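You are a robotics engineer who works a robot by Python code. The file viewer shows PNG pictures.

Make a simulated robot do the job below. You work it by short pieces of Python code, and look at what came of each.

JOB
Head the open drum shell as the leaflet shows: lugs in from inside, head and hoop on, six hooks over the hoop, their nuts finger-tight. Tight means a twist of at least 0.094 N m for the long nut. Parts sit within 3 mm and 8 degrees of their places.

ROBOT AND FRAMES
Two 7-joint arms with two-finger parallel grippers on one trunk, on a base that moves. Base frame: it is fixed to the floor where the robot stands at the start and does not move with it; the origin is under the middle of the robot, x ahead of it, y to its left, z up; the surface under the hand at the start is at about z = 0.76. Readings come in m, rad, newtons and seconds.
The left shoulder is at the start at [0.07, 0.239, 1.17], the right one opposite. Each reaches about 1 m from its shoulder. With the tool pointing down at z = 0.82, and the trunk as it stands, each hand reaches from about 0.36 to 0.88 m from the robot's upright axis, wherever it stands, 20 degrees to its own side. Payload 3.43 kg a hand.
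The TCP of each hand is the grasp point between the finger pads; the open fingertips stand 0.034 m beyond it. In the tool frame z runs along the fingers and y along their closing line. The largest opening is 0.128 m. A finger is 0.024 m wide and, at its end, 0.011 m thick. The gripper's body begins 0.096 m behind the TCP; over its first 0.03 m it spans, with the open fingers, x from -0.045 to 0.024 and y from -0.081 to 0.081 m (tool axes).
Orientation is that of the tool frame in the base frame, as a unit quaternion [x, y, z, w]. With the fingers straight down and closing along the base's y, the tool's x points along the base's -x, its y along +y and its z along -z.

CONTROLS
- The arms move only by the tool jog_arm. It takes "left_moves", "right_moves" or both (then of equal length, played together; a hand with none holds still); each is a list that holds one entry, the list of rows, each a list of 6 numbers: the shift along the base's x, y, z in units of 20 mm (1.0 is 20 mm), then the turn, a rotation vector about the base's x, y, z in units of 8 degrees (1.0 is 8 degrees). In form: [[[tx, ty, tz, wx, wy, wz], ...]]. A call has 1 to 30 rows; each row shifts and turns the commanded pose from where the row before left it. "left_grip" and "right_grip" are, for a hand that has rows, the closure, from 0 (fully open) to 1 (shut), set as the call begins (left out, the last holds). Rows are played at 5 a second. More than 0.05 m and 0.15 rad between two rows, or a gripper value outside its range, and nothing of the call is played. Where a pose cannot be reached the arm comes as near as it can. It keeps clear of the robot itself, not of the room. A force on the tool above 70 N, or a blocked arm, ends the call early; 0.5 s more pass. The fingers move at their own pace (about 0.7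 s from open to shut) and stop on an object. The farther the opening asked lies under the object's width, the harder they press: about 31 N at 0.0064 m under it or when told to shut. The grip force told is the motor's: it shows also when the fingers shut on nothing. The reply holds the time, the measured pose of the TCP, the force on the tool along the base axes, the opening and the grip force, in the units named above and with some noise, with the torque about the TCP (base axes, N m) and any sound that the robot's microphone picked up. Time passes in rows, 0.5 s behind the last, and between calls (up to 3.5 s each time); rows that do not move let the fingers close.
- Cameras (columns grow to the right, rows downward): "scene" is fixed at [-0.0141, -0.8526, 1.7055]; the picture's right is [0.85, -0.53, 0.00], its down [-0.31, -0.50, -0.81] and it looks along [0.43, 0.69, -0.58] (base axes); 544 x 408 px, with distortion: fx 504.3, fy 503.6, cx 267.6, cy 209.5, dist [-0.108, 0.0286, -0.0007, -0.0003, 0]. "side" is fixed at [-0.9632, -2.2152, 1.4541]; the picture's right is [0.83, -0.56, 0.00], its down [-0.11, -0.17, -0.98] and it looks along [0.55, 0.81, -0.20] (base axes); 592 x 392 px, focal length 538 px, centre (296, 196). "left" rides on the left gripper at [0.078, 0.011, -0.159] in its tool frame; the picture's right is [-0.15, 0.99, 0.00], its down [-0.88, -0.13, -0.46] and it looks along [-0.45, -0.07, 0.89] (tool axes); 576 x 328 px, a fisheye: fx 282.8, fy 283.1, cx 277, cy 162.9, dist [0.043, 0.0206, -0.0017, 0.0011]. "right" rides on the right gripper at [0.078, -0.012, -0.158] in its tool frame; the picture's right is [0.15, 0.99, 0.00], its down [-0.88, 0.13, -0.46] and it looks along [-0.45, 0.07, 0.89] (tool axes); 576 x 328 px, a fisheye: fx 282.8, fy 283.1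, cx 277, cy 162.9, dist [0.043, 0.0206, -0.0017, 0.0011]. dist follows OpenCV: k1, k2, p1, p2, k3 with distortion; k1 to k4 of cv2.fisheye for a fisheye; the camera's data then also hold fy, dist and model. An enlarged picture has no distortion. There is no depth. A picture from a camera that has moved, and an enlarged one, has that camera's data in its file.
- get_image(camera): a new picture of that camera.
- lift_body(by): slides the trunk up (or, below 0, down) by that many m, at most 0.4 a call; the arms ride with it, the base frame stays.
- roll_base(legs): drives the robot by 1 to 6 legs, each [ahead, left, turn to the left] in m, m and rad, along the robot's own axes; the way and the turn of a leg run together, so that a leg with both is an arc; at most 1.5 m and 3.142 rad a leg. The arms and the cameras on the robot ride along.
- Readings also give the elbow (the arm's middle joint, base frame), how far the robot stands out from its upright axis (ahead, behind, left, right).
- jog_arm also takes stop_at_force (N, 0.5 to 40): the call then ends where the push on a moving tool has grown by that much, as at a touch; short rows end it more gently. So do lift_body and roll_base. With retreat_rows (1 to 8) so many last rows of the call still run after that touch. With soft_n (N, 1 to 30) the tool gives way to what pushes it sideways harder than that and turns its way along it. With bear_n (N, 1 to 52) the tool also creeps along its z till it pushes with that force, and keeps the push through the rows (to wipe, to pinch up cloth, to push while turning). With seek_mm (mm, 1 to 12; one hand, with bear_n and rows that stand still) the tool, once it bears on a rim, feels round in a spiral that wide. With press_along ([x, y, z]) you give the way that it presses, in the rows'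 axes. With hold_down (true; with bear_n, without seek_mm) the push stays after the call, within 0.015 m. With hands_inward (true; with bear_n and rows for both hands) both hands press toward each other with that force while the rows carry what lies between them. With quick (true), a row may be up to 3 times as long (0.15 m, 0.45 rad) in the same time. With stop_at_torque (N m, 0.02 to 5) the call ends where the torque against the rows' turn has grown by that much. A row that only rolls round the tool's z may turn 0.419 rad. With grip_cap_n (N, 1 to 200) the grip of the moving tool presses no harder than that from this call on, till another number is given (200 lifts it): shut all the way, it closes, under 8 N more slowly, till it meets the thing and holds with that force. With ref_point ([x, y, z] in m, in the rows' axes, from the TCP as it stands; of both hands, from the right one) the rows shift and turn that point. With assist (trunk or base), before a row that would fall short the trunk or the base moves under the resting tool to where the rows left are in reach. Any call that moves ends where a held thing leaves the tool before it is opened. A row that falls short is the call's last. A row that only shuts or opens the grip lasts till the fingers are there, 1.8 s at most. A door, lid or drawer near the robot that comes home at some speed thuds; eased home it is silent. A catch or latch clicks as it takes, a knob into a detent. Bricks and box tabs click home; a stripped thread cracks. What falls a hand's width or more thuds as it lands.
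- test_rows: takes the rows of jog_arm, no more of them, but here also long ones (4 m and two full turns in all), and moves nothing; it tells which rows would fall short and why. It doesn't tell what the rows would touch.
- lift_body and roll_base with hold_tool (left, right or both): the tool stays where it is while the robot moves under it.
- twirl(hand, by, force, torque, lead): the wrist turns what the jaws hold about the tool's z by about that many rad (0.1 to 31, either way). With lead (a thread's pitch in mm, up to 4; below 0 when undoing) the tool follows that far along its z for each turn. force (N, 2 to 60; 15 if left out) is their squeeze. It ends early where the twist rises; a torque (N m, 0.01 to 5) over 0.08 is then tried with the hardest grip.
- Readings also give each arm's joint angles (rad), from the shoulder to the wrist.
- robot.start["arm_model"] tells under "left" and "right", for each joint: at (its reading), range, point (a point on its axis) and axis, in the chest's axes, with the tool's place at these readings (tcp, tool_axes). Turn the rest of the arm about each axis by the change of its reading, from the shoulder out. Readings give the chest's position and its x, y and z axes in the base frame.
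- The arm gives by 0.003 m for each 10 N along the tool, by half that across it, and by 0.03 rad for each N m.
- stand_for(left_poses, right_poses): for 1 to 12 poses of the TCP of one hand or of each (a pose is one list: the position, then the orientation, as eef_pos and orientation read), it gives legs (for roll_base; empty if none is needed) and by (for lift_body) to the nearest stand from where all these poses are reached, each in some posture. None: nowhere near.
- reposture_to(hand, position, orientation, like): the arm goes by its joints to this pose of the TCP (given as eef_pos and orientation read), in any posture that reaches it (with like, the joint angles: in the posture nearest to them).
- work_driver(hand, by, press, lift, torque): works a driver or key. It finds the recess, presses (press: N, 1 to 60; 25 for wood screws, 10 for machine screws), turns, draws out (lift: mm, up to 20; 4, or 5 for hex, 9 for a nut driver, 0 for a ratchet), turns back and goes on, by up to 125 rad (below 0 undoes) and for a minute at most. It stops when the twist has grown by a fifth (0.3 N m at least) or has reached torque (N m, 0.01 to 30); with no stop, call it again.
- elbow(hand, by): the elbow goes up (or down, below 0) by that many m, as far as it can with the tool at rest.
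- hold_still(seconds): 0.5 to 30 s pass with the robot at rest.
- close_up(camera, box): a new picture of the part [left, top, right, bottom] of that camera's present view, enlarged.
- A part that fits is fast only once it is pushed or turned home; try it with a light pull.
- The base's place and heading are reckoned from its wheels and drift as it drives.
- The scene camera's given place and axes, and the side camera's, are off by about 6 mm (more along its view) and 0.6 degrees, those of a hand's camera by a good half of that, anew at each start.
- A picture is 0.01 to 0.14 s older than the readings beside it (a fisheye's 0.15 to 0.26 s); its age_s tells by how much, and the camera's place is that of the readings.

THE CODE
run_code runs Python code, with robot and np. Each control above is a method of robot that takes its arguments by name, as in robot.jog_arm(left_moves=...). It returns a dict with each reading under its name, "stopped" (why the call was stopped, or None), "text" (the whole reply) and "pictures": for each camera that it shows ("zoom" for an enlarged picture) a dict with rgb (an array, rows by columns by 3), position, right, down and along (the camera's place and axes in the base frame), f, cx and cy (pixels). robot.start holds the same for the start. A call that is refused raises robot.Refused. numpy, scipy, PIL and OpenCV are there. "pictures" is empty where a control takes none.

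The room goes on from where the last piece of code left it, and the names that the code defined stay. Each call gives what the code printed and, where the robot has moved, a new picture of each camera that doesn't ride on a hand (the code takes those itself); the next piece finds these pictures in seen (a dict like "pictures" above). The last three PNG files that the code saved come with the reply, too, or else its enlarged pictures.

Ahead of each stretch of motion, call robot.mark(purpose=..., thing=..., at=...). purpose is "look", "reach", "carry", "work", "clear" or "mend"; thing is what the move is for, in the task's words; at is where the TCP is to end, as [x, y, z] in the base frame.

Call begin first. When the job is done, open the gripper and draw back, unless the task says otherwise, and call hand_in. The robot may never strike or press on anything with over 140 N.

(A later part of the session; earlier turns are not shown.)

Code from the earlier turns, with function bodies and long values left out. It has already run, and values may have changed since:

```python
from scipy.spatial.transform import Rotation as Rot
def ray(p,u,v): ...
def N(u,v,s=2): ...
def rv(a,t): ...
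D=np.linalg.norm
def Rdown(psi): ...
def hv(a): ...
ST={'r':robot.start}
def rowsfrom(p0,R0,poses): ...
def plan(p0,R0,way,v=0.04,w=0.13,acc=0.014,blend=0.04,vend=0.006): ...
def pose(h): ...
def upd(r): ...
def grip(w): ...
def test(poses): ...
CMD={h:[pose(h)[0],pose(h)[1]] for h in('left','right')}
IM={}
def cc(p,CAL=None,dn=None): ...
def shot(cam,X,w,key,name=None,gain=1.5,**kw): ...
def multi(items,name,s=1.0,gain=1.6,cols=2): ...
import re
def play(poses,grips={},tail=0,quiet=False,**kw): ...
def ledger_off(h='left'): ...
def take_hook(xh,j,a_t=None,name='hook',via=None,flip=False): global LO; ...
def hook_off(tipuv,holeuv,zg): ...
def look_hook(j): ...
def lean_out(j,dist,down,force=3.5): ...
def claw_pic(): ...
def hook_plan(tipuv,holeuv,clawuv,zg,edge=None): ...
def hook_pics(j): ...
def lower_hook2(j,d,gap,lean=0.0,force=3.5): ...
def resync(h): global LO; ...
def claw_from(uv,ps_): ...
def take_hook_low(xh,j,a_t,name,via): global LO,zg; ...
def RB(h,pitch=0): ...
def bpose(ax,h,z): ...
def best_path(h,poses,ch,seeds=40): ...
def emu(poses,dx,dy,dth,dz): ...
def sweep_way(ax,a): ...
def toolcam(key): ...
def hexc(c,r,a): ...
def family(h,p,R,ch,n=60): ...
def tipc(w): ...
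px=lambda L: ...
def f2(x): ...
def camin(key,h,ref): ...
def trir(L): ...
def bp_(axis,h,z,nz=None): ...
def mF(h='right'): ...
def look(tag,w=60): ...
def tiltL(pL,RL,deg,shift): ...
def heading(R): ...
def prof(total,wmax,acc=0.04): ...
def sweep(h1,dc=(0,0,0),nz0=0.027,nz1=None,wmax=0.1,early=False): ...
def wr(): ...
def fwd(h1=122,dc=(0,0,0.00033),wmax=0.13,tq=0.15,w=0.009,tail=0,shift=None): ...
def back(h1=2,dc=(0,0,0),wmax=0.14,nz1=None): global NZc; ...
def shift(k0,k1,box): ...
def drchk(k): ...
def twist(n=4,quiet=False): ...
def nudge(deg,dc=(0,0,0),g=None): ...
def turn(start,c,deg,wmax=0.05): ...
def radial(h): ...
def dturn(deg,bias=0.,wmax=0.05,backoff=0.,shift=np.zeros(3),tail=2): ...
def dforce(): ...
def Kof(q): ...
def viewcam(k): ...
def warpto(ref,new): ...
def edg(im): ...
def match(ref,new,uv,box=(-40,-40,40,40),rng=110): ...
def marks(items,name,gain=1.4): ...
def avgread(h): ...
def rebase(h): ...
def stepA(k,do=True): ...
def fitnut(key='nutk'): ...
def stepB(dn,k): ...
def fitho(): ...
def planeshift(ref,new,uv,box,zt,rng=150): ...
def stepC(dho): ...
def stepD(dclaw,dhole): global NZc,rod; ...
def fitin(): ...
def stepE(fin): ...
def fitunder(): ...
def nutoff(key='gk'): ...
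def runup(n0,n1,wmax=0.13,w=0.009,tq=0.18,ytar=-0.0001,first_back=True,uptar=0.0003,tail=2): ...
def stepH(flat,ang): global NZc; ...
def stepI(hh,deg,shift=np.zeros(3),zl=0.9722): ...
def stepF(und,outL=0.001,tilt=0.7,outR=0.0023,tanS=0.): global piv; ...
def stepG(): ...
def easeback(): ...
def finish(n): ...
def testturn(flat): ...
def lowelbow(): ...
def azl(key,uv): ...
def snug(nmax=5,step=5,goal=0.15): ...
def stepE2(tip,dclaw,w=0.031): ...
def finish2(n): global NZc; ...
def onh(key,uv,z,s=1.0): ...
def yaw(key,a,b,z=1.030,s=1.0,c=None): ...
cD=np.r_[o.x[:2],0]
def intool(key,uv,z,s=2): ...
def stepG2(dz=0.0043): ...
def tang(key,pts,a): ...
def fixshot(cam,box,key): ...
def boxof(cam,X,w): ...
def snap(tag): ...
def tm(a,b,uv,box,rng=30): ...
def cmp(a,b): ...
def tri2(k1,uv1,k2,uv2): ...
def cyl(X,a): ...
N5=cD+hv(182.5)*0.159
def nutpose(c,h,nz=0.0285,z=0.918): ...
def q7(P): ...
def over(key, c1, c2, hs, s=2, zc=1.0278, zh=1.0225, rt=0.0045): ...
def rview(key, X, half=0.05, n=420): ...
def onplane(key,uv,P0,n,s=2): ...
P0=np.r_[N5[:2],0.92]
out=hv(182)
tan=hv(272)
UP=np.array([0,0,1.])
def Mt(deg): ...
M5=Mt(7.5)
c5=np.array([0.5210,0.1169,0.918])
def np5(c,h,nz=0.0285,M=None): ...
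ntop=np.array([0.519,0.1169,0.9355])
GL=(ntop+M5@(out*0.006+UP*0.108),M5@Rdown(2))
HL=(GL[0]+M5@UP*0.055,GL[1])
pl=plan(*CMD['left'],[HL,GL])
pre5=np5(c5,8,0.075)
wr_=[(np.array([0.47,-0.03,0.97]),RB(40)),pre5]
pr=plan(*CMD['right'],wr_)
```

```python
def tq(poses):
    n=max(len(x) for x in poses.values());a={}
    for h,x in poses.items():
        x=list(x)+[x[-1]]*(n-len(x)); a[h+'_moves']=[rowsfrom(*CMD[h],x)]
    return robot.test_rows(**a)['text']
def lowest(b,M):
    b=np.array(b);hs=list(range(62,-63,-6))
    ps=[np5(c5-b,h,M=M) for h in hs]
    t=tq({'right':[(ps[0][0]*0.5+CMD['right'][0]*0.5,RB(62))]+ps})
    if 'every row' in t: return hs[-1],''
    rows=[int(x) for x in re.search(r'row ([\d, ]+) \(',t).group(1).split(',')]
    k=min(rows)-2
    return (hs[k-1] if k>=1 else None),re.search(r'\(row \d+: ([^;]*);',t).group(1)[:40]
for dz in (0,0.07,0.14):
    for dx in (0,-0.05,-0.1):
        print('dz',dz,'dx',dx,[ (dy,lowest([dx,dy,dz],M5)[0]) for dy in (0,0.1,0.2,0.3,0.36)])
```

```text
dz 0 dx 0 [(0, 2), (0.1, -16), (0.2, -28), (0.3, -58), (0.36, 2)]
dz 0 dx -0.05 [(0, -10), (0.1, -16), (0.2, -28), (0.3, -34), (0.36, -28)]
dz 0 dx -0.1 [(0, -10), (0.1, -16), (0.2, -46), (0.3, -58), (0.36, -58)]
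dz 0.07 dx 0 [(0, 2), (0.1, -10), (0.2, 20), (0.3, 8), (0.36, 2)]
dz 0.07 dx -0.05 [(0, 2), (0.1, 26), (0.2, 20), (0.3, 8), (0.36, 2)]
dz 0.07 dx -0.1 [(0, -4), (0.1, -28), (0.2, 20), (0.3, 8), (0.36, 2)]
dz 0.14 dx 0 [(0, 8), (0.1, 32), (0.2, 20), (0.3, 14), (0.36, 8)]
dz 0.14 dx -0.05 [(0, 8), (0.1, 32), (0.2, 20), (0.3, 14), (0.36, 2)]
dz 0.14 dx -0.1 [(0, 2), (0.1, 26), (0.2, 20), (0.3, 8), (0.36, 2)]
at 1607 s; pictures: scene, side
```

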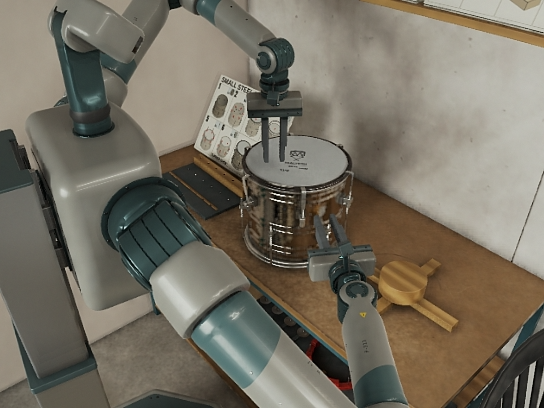

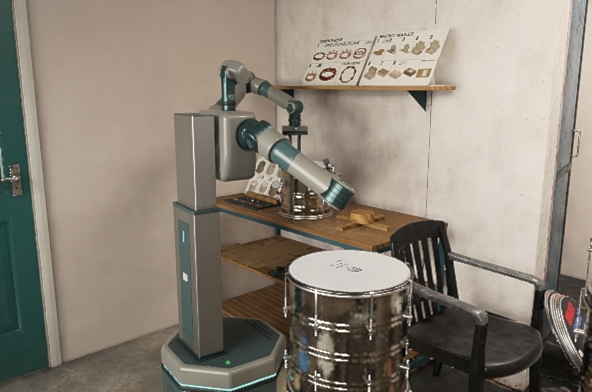

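```python
B0=np.array([0.0815,-0.0568,0.])
def tb(P,b,th=0):
    # pose P as seen from a base shifted by b and turned by th (deg), expressed for the present base
    Rz=rv(UP,np.radians(-th));return (B0+Rz@(P[0]-B0-np.array(b)),Rz@P[1])
def chk(b,th,hs,M):
    ps=[tb(np5(c5,h,nz=0.025,M=M),b,th) for h in hs]
    pre=tb(np5(c5,hs[0],nz=0.08,M=M),b,th)
    t=tq({'right':[pre]+ps})
    if 'every row' in t: return 'ok'
    rows=[int(x) for x in re.search(r'row ([\d, ]+) \(',t).group(1).split(',')]
    k=min(rows)-2
    return '%s %s'%(hs[k] if k>=0 else 'pre',re.search(r'\(row \d+: ([^;]*);',t).group(1)[-22:])
hs=[8,2,-10,-22,-34,-40,-28,-10,8,20,32,44,20,-10,-40]
for dz in (-0.05,0):
  for th in (0,-15):
    for dx in (0,-0.05,-0.1):
        print('dz',dz,'th',th,'dx',dx,[(dy,chk([dx,dy,dz],th,hs,M5)) for dy in (0.15,0.2,0.25,0.3)])
```

```text
dz -0.05 th 0 dx 0 [(0.15, "-34  meet the robot's body"), (0.2, 'pre (1 is at the shoulder)'), (0.25, 'pre (1 is at the shoulder)'), (0.3, 'pre (1 is at the shoulder)')]
dz -0.05 th 0 dx -0.05 [(0.15, "-34  meet the robot's body"), (0.2, 'ok'), (0.25, 'ok'), (0.3, 'ok')]
dz -0.05 th 0 dx -0.1 [(0.15, "-40  meet the robot's body"), (0.2, 'ok'), (0.25, 'ok'), (0.3, 'ok')]
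dz -0.05 th -15 dx 0 [(0.15, "-22  meet the robot's body"), (0.2, "-34  meet the robot's body"), (0.25, 'ok'), (0.3, 'ok')]
dz -0.05 th -15 dx -0.05 [(0.15, "-34  meet the robot's body"), (0.2, "-34  meet the robot's body"), (0.25, "-40  meet the robot's body"), (0.3, 'ok')]
dz -0.05 th -15 dx -0.1 [(0.15, "-22  meet the robot's body"), (0.2, "-34  meet the robot's body"), (0.25, 'ok'), (0.3, 'ok')]
dz 0 th 0 dx 0 [(0.15, "-40  meet the robot's body"), (0.2, 'ok'), (0.25, 'ok'), (0.3, 'ok')]
dz 0 th 0 dx -0.05 [(0.15, "-34  meet the robot's body"), (0.2, 'ok'), (0.25, 'ok'), (0.3, 'ok')]
dz 0 th 0 dx -0.1 [(0.15, "-40  meet the robot's body"), (0.2, 'ok'), (0.25, 'ok'), (0.3, 'ok')]
dz 0 th -15 dx 0 [(0.15, "-34  meet the robot's body"), (0.2, "-34  meet the robot's body"), (0.25, 'ok'), (0.3, 'ok')]
dz 0 th -15 dx -0.05 [(0.15, "-22  meet the robot's body"), (0.2, "-34  meet the robot's body"), (0.25, 'ok'), (0.3, 'ok')]
dz 0 th -15 dx -0.1 [(0.15, "-22  meet the robot's body"), (0.2, "-34  meet the robot's body"), (0.25, "-40  meet the robot's body"), (0.3, 'ok')]
at 1607 s; pictures: scene, side
```

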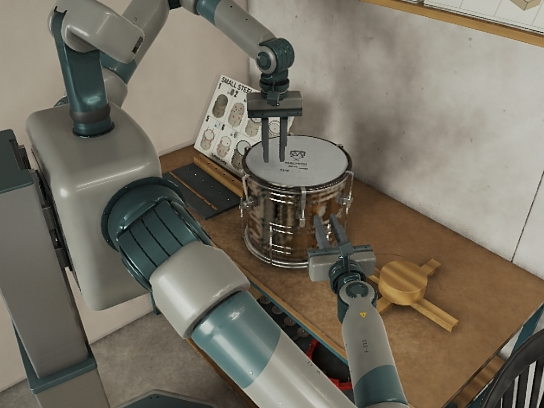

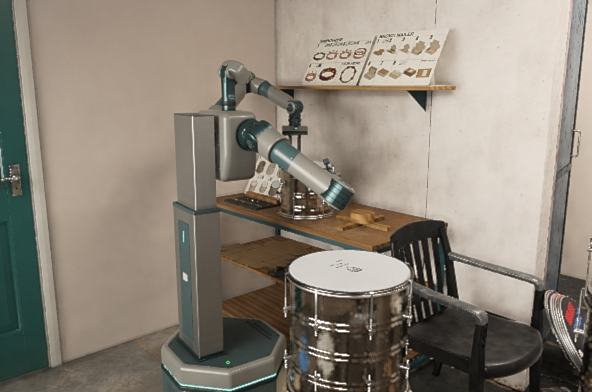

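```python
b=np.array([-0.05,0.27,0.])
L0=tuple(CMD['left'])
G3=(np.r_[(cD+hv(61.5)*0.160)[:2],1.045],Rdown(61));H3=(G3[0]+UP*0.05,G3[1])
GU=(np.r_[(cD+out*0.1655)[:2],1.044],Rdown(2))
print(tq({'left':[tb(L0,b*0.5),tb(L0,b),tb(HL,b),tb(GL,b),tb(GU,b),tb((GU[0]+UP*0.05,GU[1]),b),tb(H3,b),tb(G3,b),tb((G3[0],Rdown(45)),b)]}))
ride=tb(np5(c5,8,0.085),b);print(ride[0])
pr=plan(*CMD['right'],[ride])
hs=[8,2,-10,-22,-34,-40,-28,-10,8,20,32,44]
print(tq({'right':pr[::2]+[ride]+[tb(np5(c5,h,nz=0.025),b) for h in hs]}))
print(tq({'right':pr[::2]+[ride]+[tb(np5(c5,h,nz=0.025,M=np.eye(3)),b) for h in hs]}))
hs=[8,-10,-22,-34,-46,-58,-30,0,20,40,62]
print(tq({'right':pr[::2]+[ride]+[tb(np5(c5,h),b) for h in hs]}))
print(tq({'right':pr[::2]+[ride]+[tb(np5(c5,h,M=np.eye(3)),b) for h in hs]}))
print(len(pr))
```

```text
every row is in reach
[ 0.4875 -0.1649  0.907 ]
every row is in reach
every row is in reach
every row is in reach
right hand would fall short: row 13 (row 13: the arm would meet the robot's body; short by 0.002 m and 0.052 rad; another posture of the arm reaches the last pose; with assist the robot looks for a place from which the rows are in reach)
11
at 1607 s; pictures: scene, side
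```

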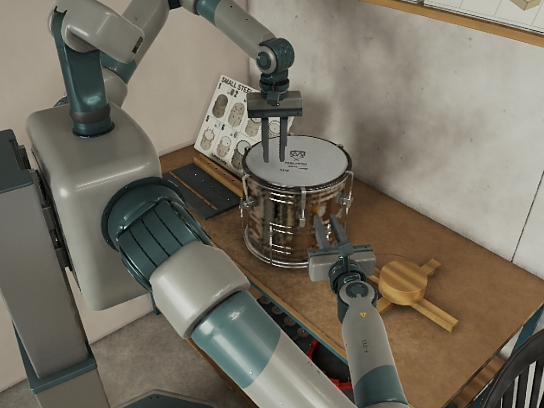

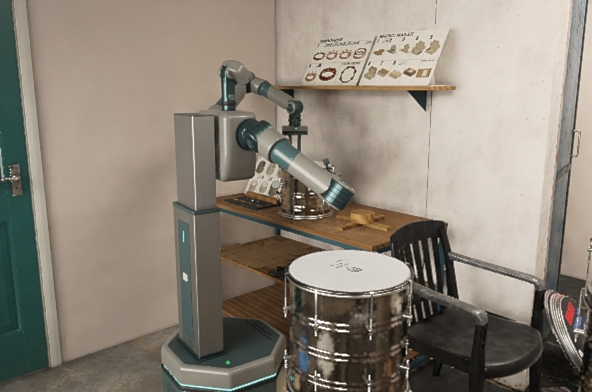

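```python
b=np.array([-0.06,0.29,0.])
R0=tuple(CMD['right'])
pre5=np5(c5,8,0.08)
pr=plan(*R0,[(np.array([0.455,-0.03,0.96]),RB(38)),pre5]);print(len(pr))
path=[tb(R0,b*f) for f in(0.25,0.5,0.75,1)]+[tb(P,b) for P in pr[1::2]]+[tb(pre5,b)]
for M,hs in((M5,[8,-10,-22,-34,-46,-58,-30,0,20,40,62]),(np.eye(3),[8,-10,-22,-34,-46,-58,-30,0,20,40,62])):
    print(tq({'right':path+[tb(np5(c5,h,M=M),b) for h in hs]}))
print(tq({'left':[tb(L0,b*0.5),tb(L0,b),tb(HL,b),tb(GL,b),tb(GU,b),tb((GU[0]+UP*0.05,GU[1]),b),tb(H3,b),tb(G3,b),tb((G3[0],Rdown(45)),b)]}))
print([ (round(float(D((P[0]+P[1][:,2]*0.034-cD)[:2])),3)) for P in pr])
```

```text
12
every row is in reach
every row is in reach
every row is in reach
[0.277, 0.267, 0.254, 0.245, 0.24, 0.235, 0.225, 0.215, 0.208, 0.206, 0.205, 0.205]
at 1607 s; pictures: scene, side
```

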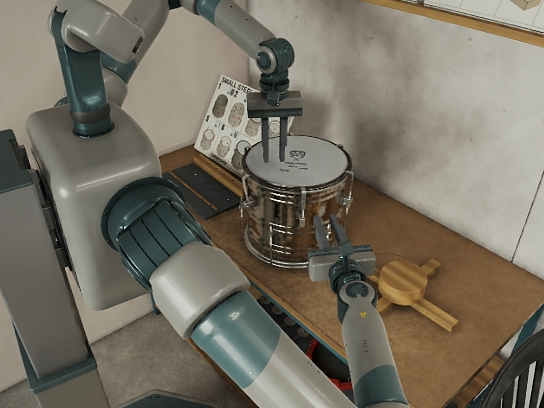

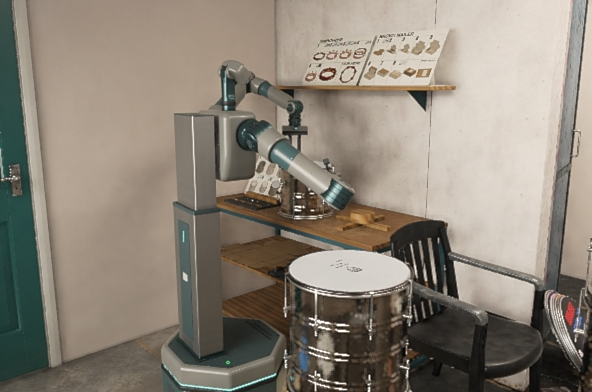

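```python
SB={'a':[283,160,373,228],'b':[272,112,362,180]}
for k in SB: fixshot('scene',SB[k],'mon0'+k)
multi([cc(IM['mon0a']),cc(IM['mon0b'])],'a.png',s=1.5,gain=1.2,cols=2)
robot.mark(purpose='mend',thing='hook 5 (its claw slipped off the hoop): stand where its nut can be turned',at=[0.56,-0.17,1.03])
r=upd(robot.roll_base(legs=[[-0.06,0.29,0.0]],hold_tool='both'))
print(r['text'])
```

```text
clock: 1614.0
left_eef_pos: [0.5877, 0.0948, 1.098]
left_orientation: [-0.526, 0.85, 0.006, 0.008]
left_ft_force: [1.2, -0.6, 0.4]
left_ft_torque: [0.0, -0.01, -0.05]
left_gripper_width: 0.028
left_gripper_force: 0.1
left_joint angles: [2.07, -0.098, -2.004, 1.424, 2.152, -1.237, 2.416]
left_elbow: [0.473, 0.3989, 1.4325]
right_eef_pos: [0.5595, -0.1697, 1.0309]
right_orientation: [0.593, 0.386, 0.593, -0.384]
right_ft_force: [0.6, 0.5, -0.2]
right_ft_torque: [-0.01, -0.01, 0.02]
right_gripper_width: 0.0246
right_gripper_force: 0.1
right_joint angles: [0.044, 1.246, -0.25, 1.679, -0.246, 0.976, -1.766]
right_elbow: [0.1293, -0.4097, 1.1]
trunk travel left (down, up): [-0.723, 0.217]
robot x, y, heading: [0.0206, 0.2277, 0.007]
stands out: [0.635, 0.299, 0.302, 0.719]
chest position: [0.0242, 0.228, 1.2416]
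chest axes: [[1.0, 0.0007, -0.0034], [-0.0006, 1.0, 0.0026], [0.0034, -0.0026, 1.0]]
stops so far: 1
at 1614 s; pictures: scene, side, a.png
```

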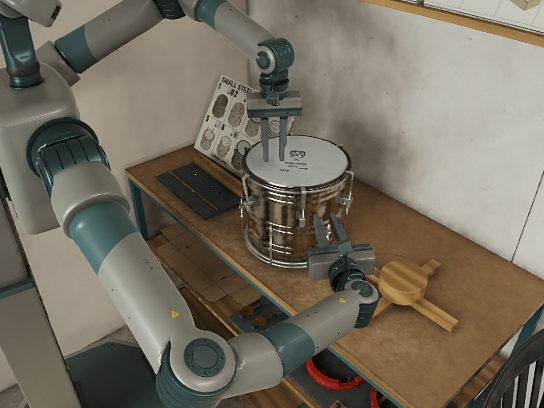

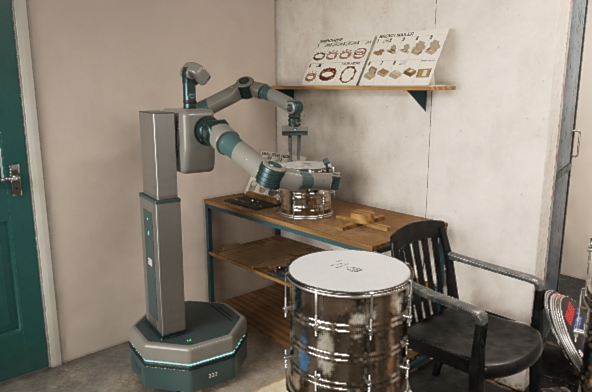

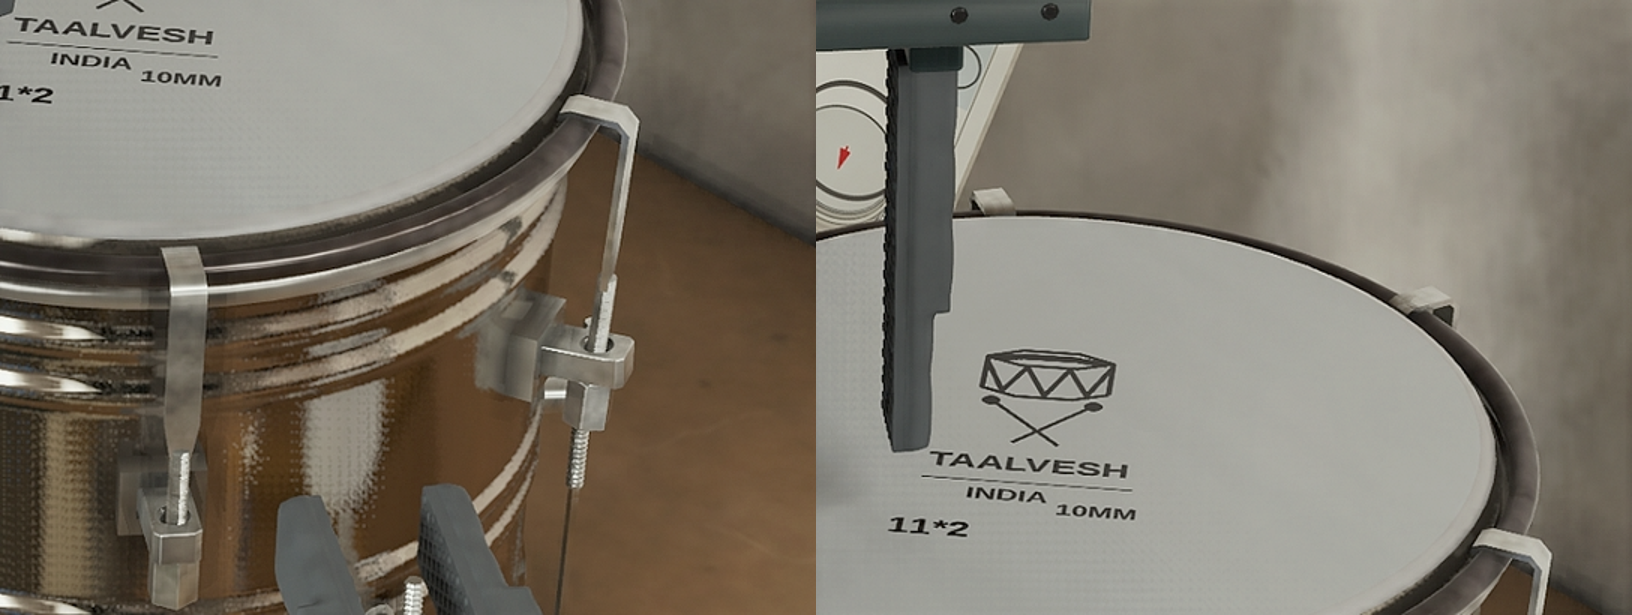

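```python
shot('right',np.array([0.522,0.117,0.97]),110,'m_r5b','a.png',s=2)
shot('left',np.array([0.522,0.117,0.99]),90,'m_l5b','b.png',s=2)
for uv in [(590,770),(600,290),(625,860)]:
    m,s=match('m_r5','m_r5b',uv,box=(-90,-70,90,70),rng=90);print('R',uv,(m-uv).round(1),round(s,2),(onplane('m_r5',m,P0,hv(272))-onplane('m_r5',uv,P0,hv(272))).round(4))
for uv,z in [((670,690),1.03),((450,450),0.949)]:
    m,s=match('m_l5','m_l5b',uv,box=(-150,-120,150,120),rng=120);print('L',uv,(m-uv).round(1),round(s,2),(onh('m_l5',m,z,2)-onh('m_l5',uv,z,2)).round(4))
```

```text
R (590, 770) [-4.6  6.2] 0.87 [-0.0008 -0.     -0.0011]
R (600, 290) [-6.6  2.9] 0.94 [-0.001  -0.     -0.0005]
R (625, 860) [-4.1  6.3] 0.85 [-0.0007 -0.     -0.0012]
L (670, 690) [ -1.  -39.3] 0.73 [-0.0012 -0.0025  0.    ]
L (450, 450) [ -1.7 -33.2] 0.87 [-0.0013 -0.0027  0.    ]
at 1614 s; pictures: a.png, b.png
```

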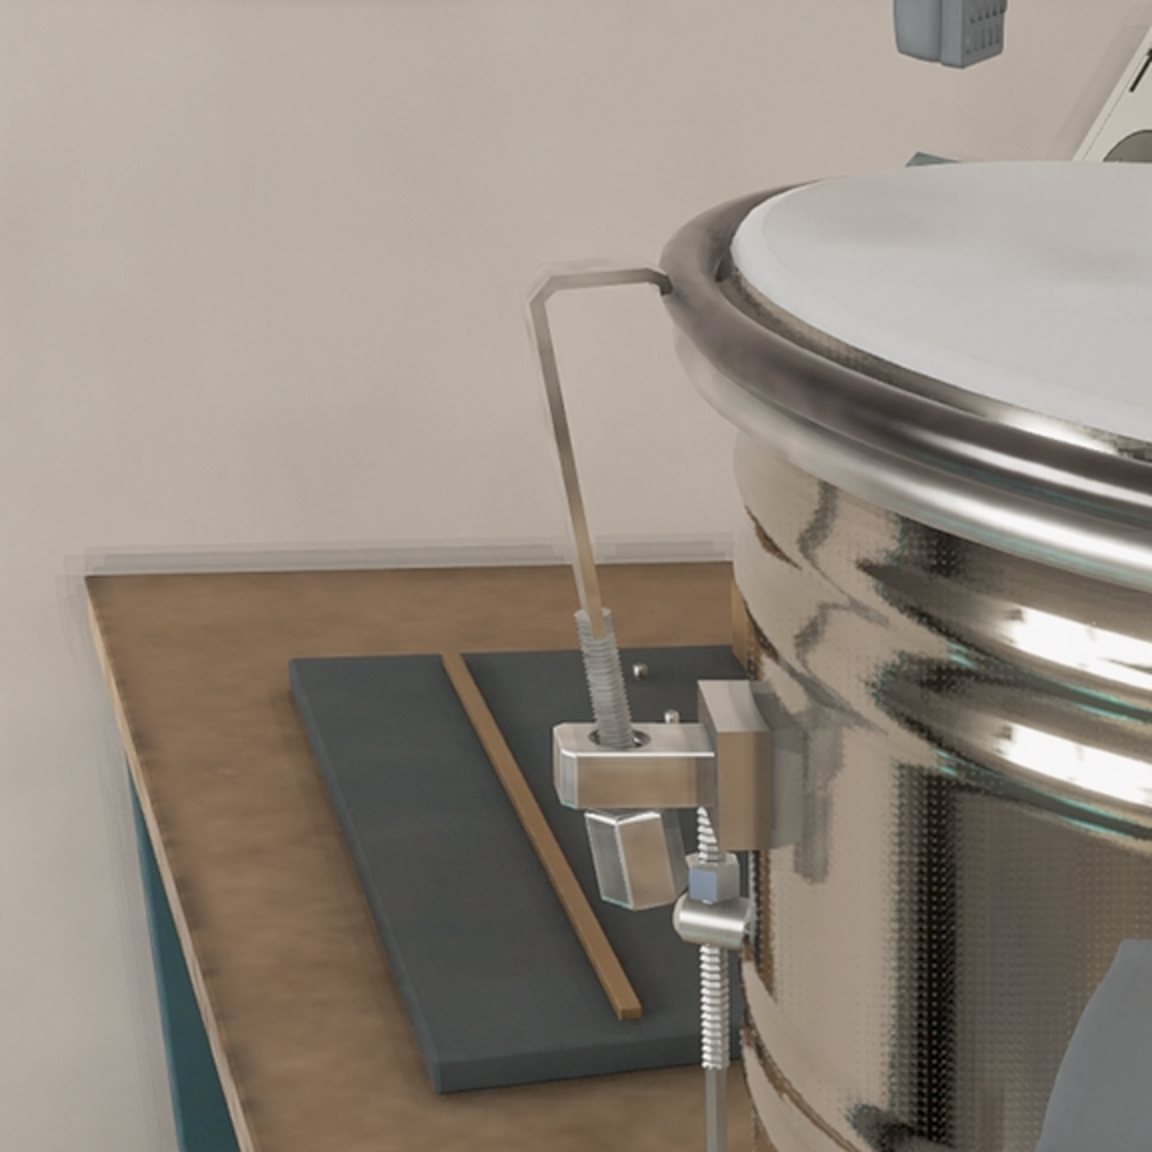

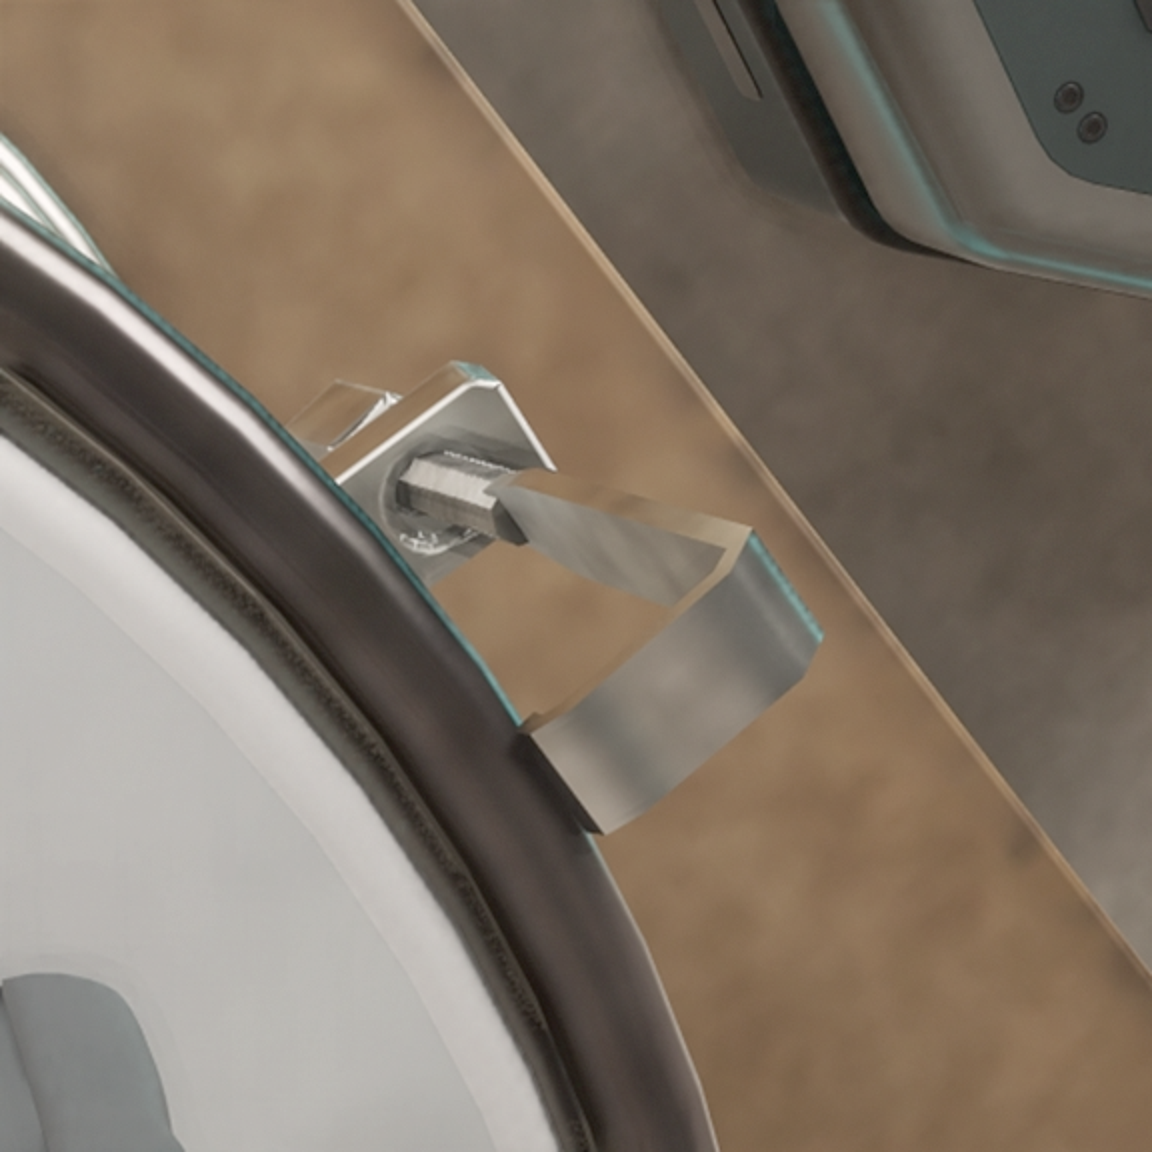

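```python
dd=np.array([-0.0011,-0.0025,0]);cD_old=cD.copy();cD=cD+dd;c5=c5+dd;ntop=ntop+dd;P0=P0+dd
GL=(ntop+M5@(out*0.006+UP*0.108),M5@Rdown(2));HL=(GL[0]+M5@UP*0.045,GL[1])
pre5=np5(c5,8,0.062)
pl=plan(*CMD['left'],[(HL[0]+M5@UP*0.012,HL[1],0.01),HL])
pr=plan(*CMD['right'],[(np.array([0.455,-0.03,0.96]),RB(38)),(np5(c5,8,0.085)[0],pre5[1],0.015),pre5])
print(len(pl),len(pr),[round(float(D((P[0]+P[1][:,2]*0.034-cD)[:2])),3) for P in pr])
t=test({'left':pl,'right':pr})
if 'every row' in t:
    robot.mark(purpose='mend',thing='hook 5 and its long nut (reach for both)',at=[float(v) for v in GL[0]])
    r=play({'left':pl,'right':pr},tail=1)
    shot('left',np.r_[ntop[:2]+out[:2]*0.003,1.025],100,'m_l1','a.png',s=2)
    shot('right',c5+UP*0.012,70,'m_r1','b.png',s=2)
    print(ST['r']['right_joint angles'],ST['r']['right_elbow'],ST['r']['left_joint angles'])
```

```text
11 12 [0.274, 0.263, 0.25, 0.241, 0.237, 0.231, 0.222, 0.214, 0.21, 0.21, 0.198, 0.187]
test: every row is in reach
l t 1617.8 p [0.4915 0.1156 1.0856] psi 3.5 F [-0.3, -0.7, -0.2] T [0.01, 0.01, -0.01] w 0.028 0.2 err [-0.5  2.1 -0.8] [-0.1 -0.9  1.4] rows 13
r t 1617.8 p [0.458  0.1065 0.9124] psi -0.4 F [1.1, 0.6, 0.4] T [0.02, 0.0, -0.01] w 0.0246 0.0 err [-1.   0.7  2.4] [-0.3  0.3  0.2] rows 13
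  >> stops so far: 1
[-0.552, -0.023, -0.251, 2.271, -0.874, -0.054, -2.445] [-0.1064, 0.0097, 0.8619] [2.098, -0.03, -1.89, 1.857, 1.866, -1.173, 1.824]
at 1618 s; pictures: scene, side, a.png, b.png
```

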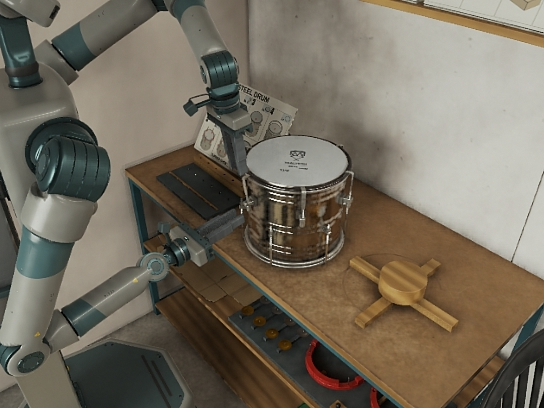

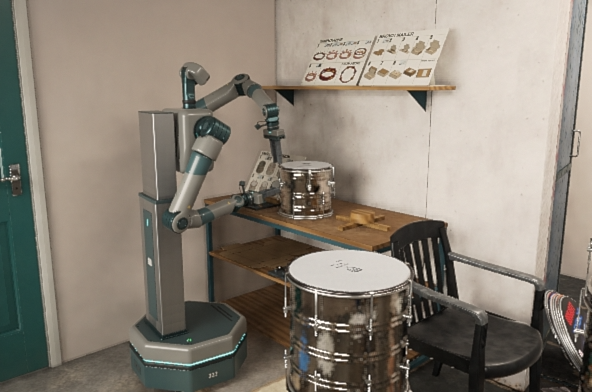

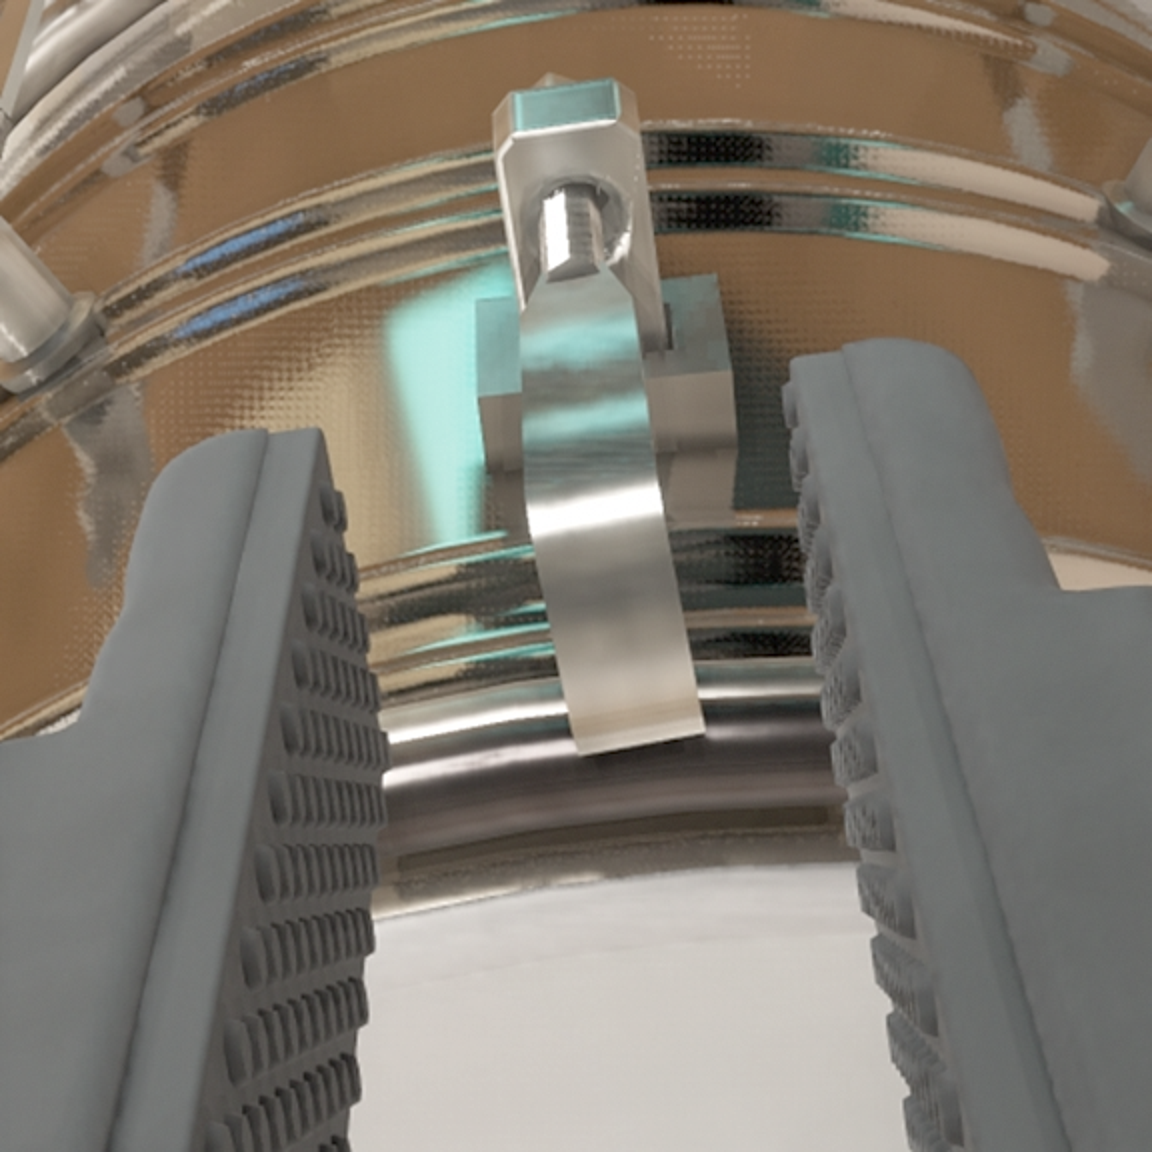

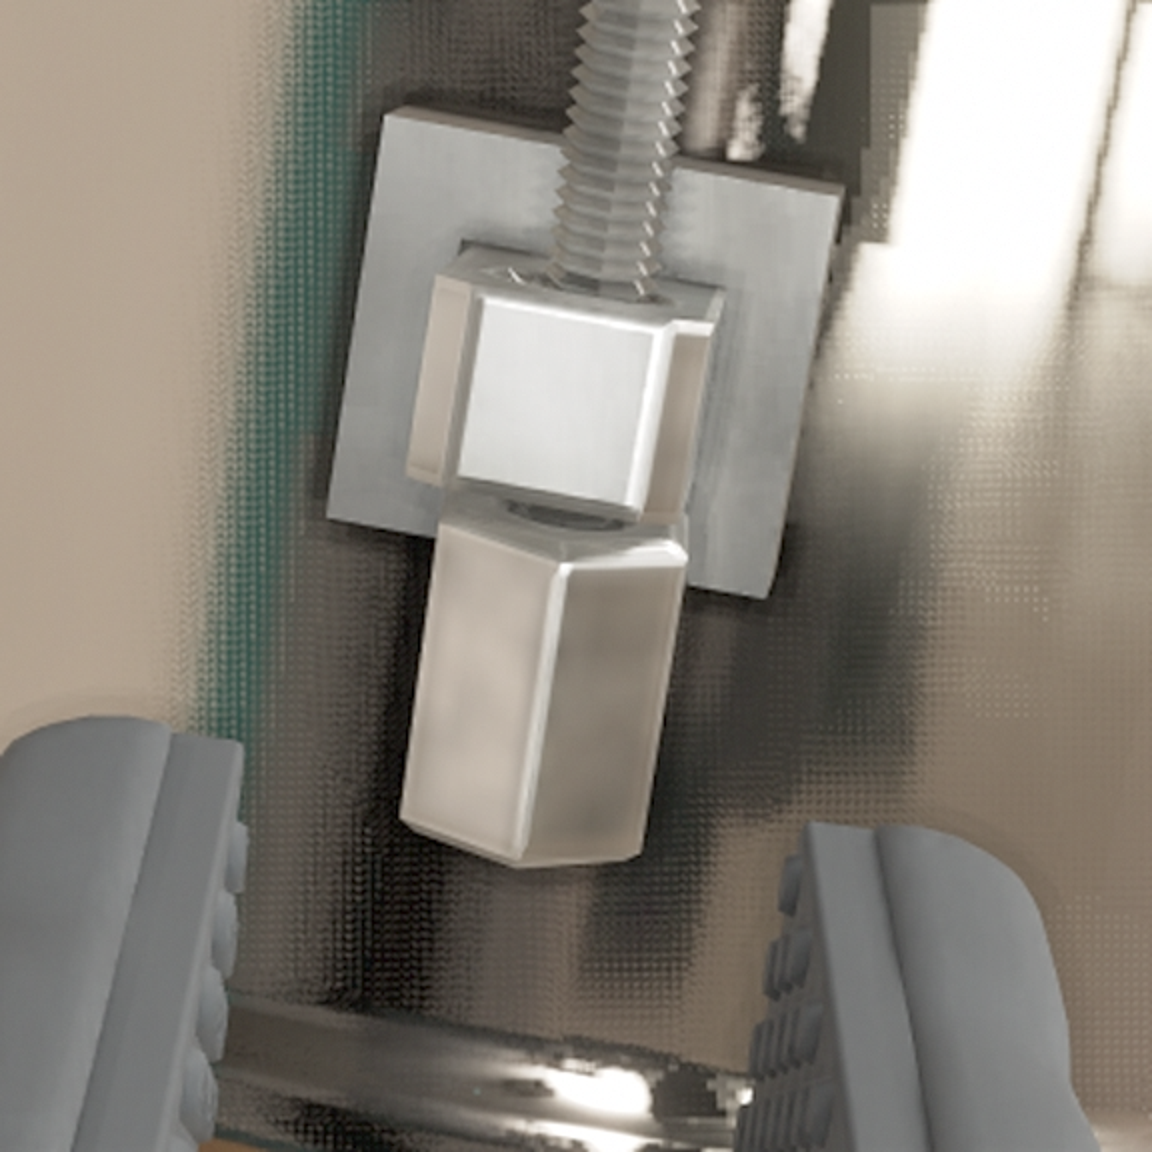

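```python
def tl(key,X): return IM[key]['R'].T@(X-IM[key]['tcp'])
for nm,a,b in [('nut bottom outer corner',(521,863),(601,897)),('nut top outer corner',(562,568),(587,816)),('nut bottom right corner',(640,857),(633,908)),('lug corner',(672,322),(563,754))]:
    X,e=tri2('m_r1',a,'m_r5b',b);print(nm,X.round(4),cyl(X,182),'e %.1f'%(e*1e3),'tool',(tl('m_r1',X)*1e3).round(1))
for nm,a,b in [('tip ccw',(581,755),(523,733)),('tip cw',(706,733),(602,833)),('shoulder low ccw',(524,478),(752,528)),('shoulder low cw',(656,462),(823,636)),('lug corner',(499,152),(468,385))]:
    X,e=tri2('m_l1',a,'m_l5b',b);print(nm,X.round(4),cyl(X,182),'e %.1f'%(e*1e3),'tool',(tl('m_l1',X)*1e3).round(1))
for nm,a,z in [('tip ccw',(581,755),1.0265),('tip cw',(706,733),1.0265),('sh ccw',(527,520),1.025),('sh cw',(662,500),1.025)]:
    X=onh('m_l1',a,z,2);print(nm,cyl(X,182),(tl('m_l1',X)*1e3).round(1))
print(IM['m_l1']['tcp'],CMD['left'][0],np.degrees(Rot.from_matrix(IM['m_l1']['R']@CMD['left'][1].T).as_rotvec()))
print(IM['m_r1']['tcp'],CMD['right'][0],np.degrees(Rot.from_matrix(IM['m_r1']['R']@CMD['right'][1].T).as_rotvec()))
print([ (j['range']) for j in robot.start['arm_model']['right']['joints']] if 'joints' in robot.start['arm_model']['right'] else robot.start['arm_model']['right'])
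```

```text
nut bottom outer corner [0.5148 0.1153 0.9177] r 164.6 t 0.3 z 917.7 e 2.9 tool [-0.1  1.1 58.4]
nut top outer corner [0.5132 0.1154 0.9335] r 166.2 t 0.2 z 933.5 e 2.4 tool [15.8  1.  58.7]
nut bottom right corner [0.5196 0.1095 0.9181] r 160.0 t 6.3 z 918.1 e 2.9 tool [-0.3  7.5 62.3]
lug corner [0.5097 0.1116 0.9467] r 169.9 t 3.9 z 946.7 e 1.9 tool [29.4  4.6 56.3]
tip ccw [0.5299 0.1129 1.0252] r 149.6 t 3.3 z 1025.2 e 1.3 tool [-27.8  -4.2  66. ]
tip cw [0.5286 0.1227 1.0255] r 150.6 t -6.5 z 1025.5 e 1.3 tool [-27.2   5.7  65.5]
shoulder low ccw [0.5086 0.1108 1.0194] r 170.9 t 4.6 z 1019.4 e 0.5 tool [-5.8 -4.9 68.5]
shoulder low cw [0.5079 0.1207 1.02  ] r 171.3 t -5.3 z 1020.0 e 0.6 tool [-5.8  5.  67.9]
lug corner [0.5129 0.1092 0.9463] r 166.8 t 6.4 z 946.3 e 0.9 tool [  1.   -6.7 141.5]
tip ccw r 150.0 t 2.7 z 1026.5 [-27.6  -3.6  64.6]
tip cw r 150.8 t -7.1 z 1026.5 [-27.1   6.2  64.6]
sh ccw r 170.3 t 4.4 z 1025.0 [-7.3 -4.7 63.1]
sh cw r 170.6 t -5.7 z 1025.0 [-7.2  5.4 63.1]
[0.4924 0.1149 1.0863] [0.492  0.1135 1.0864] [-0.0537 -1.0865  1.4463]
[0.4574 0.108  0.9107] [0.459  0.1058 0.91  ] [-0.3289  0.4437  0.248 ]
{'at': [1.6612, 0.22183, -1.18333, 2.00102, -1.31144, 1.89822, -1.30254], 'range': [[-1.15192, 2.96706], [-0.40143, 2.56563], [-2.56563, 2.56563], [0.03491, 2.51327], [-2.86234, 2.86234], [-2.00713, 2.00713], [-3.00197, 3.00197]], 'point': [[0.0665, -0.1657, 0.0002], [0.0665, -0.2419, 0.0001], [0.1913, -0.2702, 0.0117], [0.4881, -0.3068, 0.0518], [0.4919, -0.2028, 0.0947], [0.4341, 0.0059, 0.1686], [0.4344, 0.0061, 0.1136]], 'axis': [[0.0, -1.0, -0.0021], [0.0932, 0.0021, -0.9956], [0.9712, -0.2203, 0.0905], [-0.1691, -0.3705, 0.9133], [-0.2526, 0.912, 0.3232], [-0.9642, -0.2652, -0.0053], [0.0047, 0.0031, -1.0]], 'slides': [False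, False, False, False, False, False, False], 'tcp': [0.4352, 0.0067, -0.0674], 'tool_axes': [[-1.0, -0.0002, -0.0047], [-0.0002, 1.0, 0.0031], [0.0047, 0.0031, -1.0]]}
at 1618 s; pictures: none, as the robot has not moved
```

```python
def rayt(key,uv,s=2):
    return ray(toolcam(key),*N(uv[0],uv[1],s))
def atz(key,uv,z,s=2):
    o,d=rayt(key,uv,s);return o+d*(z-o[2])/d[2]
A=atz('m_r1',(521,863),0.0583);Bt=atz('m_r1',(562,568),0.0583)
Lb=atz('m_r1',(402,820),0.0618);Rb=atz('m_r1',(640,857),0.0618)
print(A*1e3,Bt*1e3,Lb*1e3,Rb*1e3,'AF',(Rb-Lb)[1]*1e3)
k=IM['m_r1']
nb=np.array([A[0],(Lb[1]+Rb[1])/2,0.0583+0.0069])     # centre of the nut's bottom, tool frame
c5=k['tcp']+k['R']@(nb+[-0.002,0,0]);print('c5',c5,cyl(c5,182))
NZc=0.0255
PRg=np5(c5,8,NZc)
kl=IM['m_l1'];gl=kl['tcp']+kl['R']@np.array([0.0002,0.0004,0.048])
# command = wanted reading minus the standing error of that arm
eL=kl['tcp']-CMD['left'][0];eR=k['tcp']-CMD['right'][0];print(eL*1e3,eR*1e3)
pl=plan(*CMD['left'],[(gl-eL*0.6,CMD['left'][1])],v=0.015)
pr=plan(*CMD['right'],[(PRg[0]-eR*0.6,PRg[1])],v=0.012)
r=play({'left':pl,'right':pr},{'left':grip(0.024),'right':grip(0.021)},tail=1)
shot('left',pose('left')[0]+pose('left')[1]@np.array([-0.012,0,0.018]),90,'m_l2','a.png',s=2)
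shot('right',pose('right')[0]+pose('right')[1]@np.array([0.012,0,0.0255]),60,'m_r2','b.png',s=2)
print(ST['r']['right_joint angles'])
```

```text
[-1.497   1.5903 58.3   ] [14.705   1.4217 58.3   ] [-1.3253 -4.894  61.8   ] [-1.5584  8.0178 61.8   ] AF 12.91185858263374
c5 [0.522  0.1158 0.9152] r 157.4 t 0.1 z 915.2
[ 0.3873  1.4016 -0.1103] [-1.6756  2.212   0.7262]
l t 1619.3 p [0.4983 0.1157 1.0374] psi 3.5 F [0.1, 0.4, 0.0] T [0.01, 0.01, 0.02] w 0.0241 0.1 err [-0.8  0.9 -1.5] [-0.1 -0.9  1.4] rows 5
r t 1619.3 p [0.4978 0.113  0.9131] psi 0.2 F [0.2, -0.7, -0.9] T [0.0, -0.03, -0.01] w 0.0214 0.1 err [-0.2  2.   1.7] [-0.3  0.3  0.1] rows 5
  >> stops so far: 1
[-0.435, 0.009, -0.288, 2.222, -0.859, -0.141, -2.433]
at 1619 s; pictures: scene, side, a.png, b.png
```

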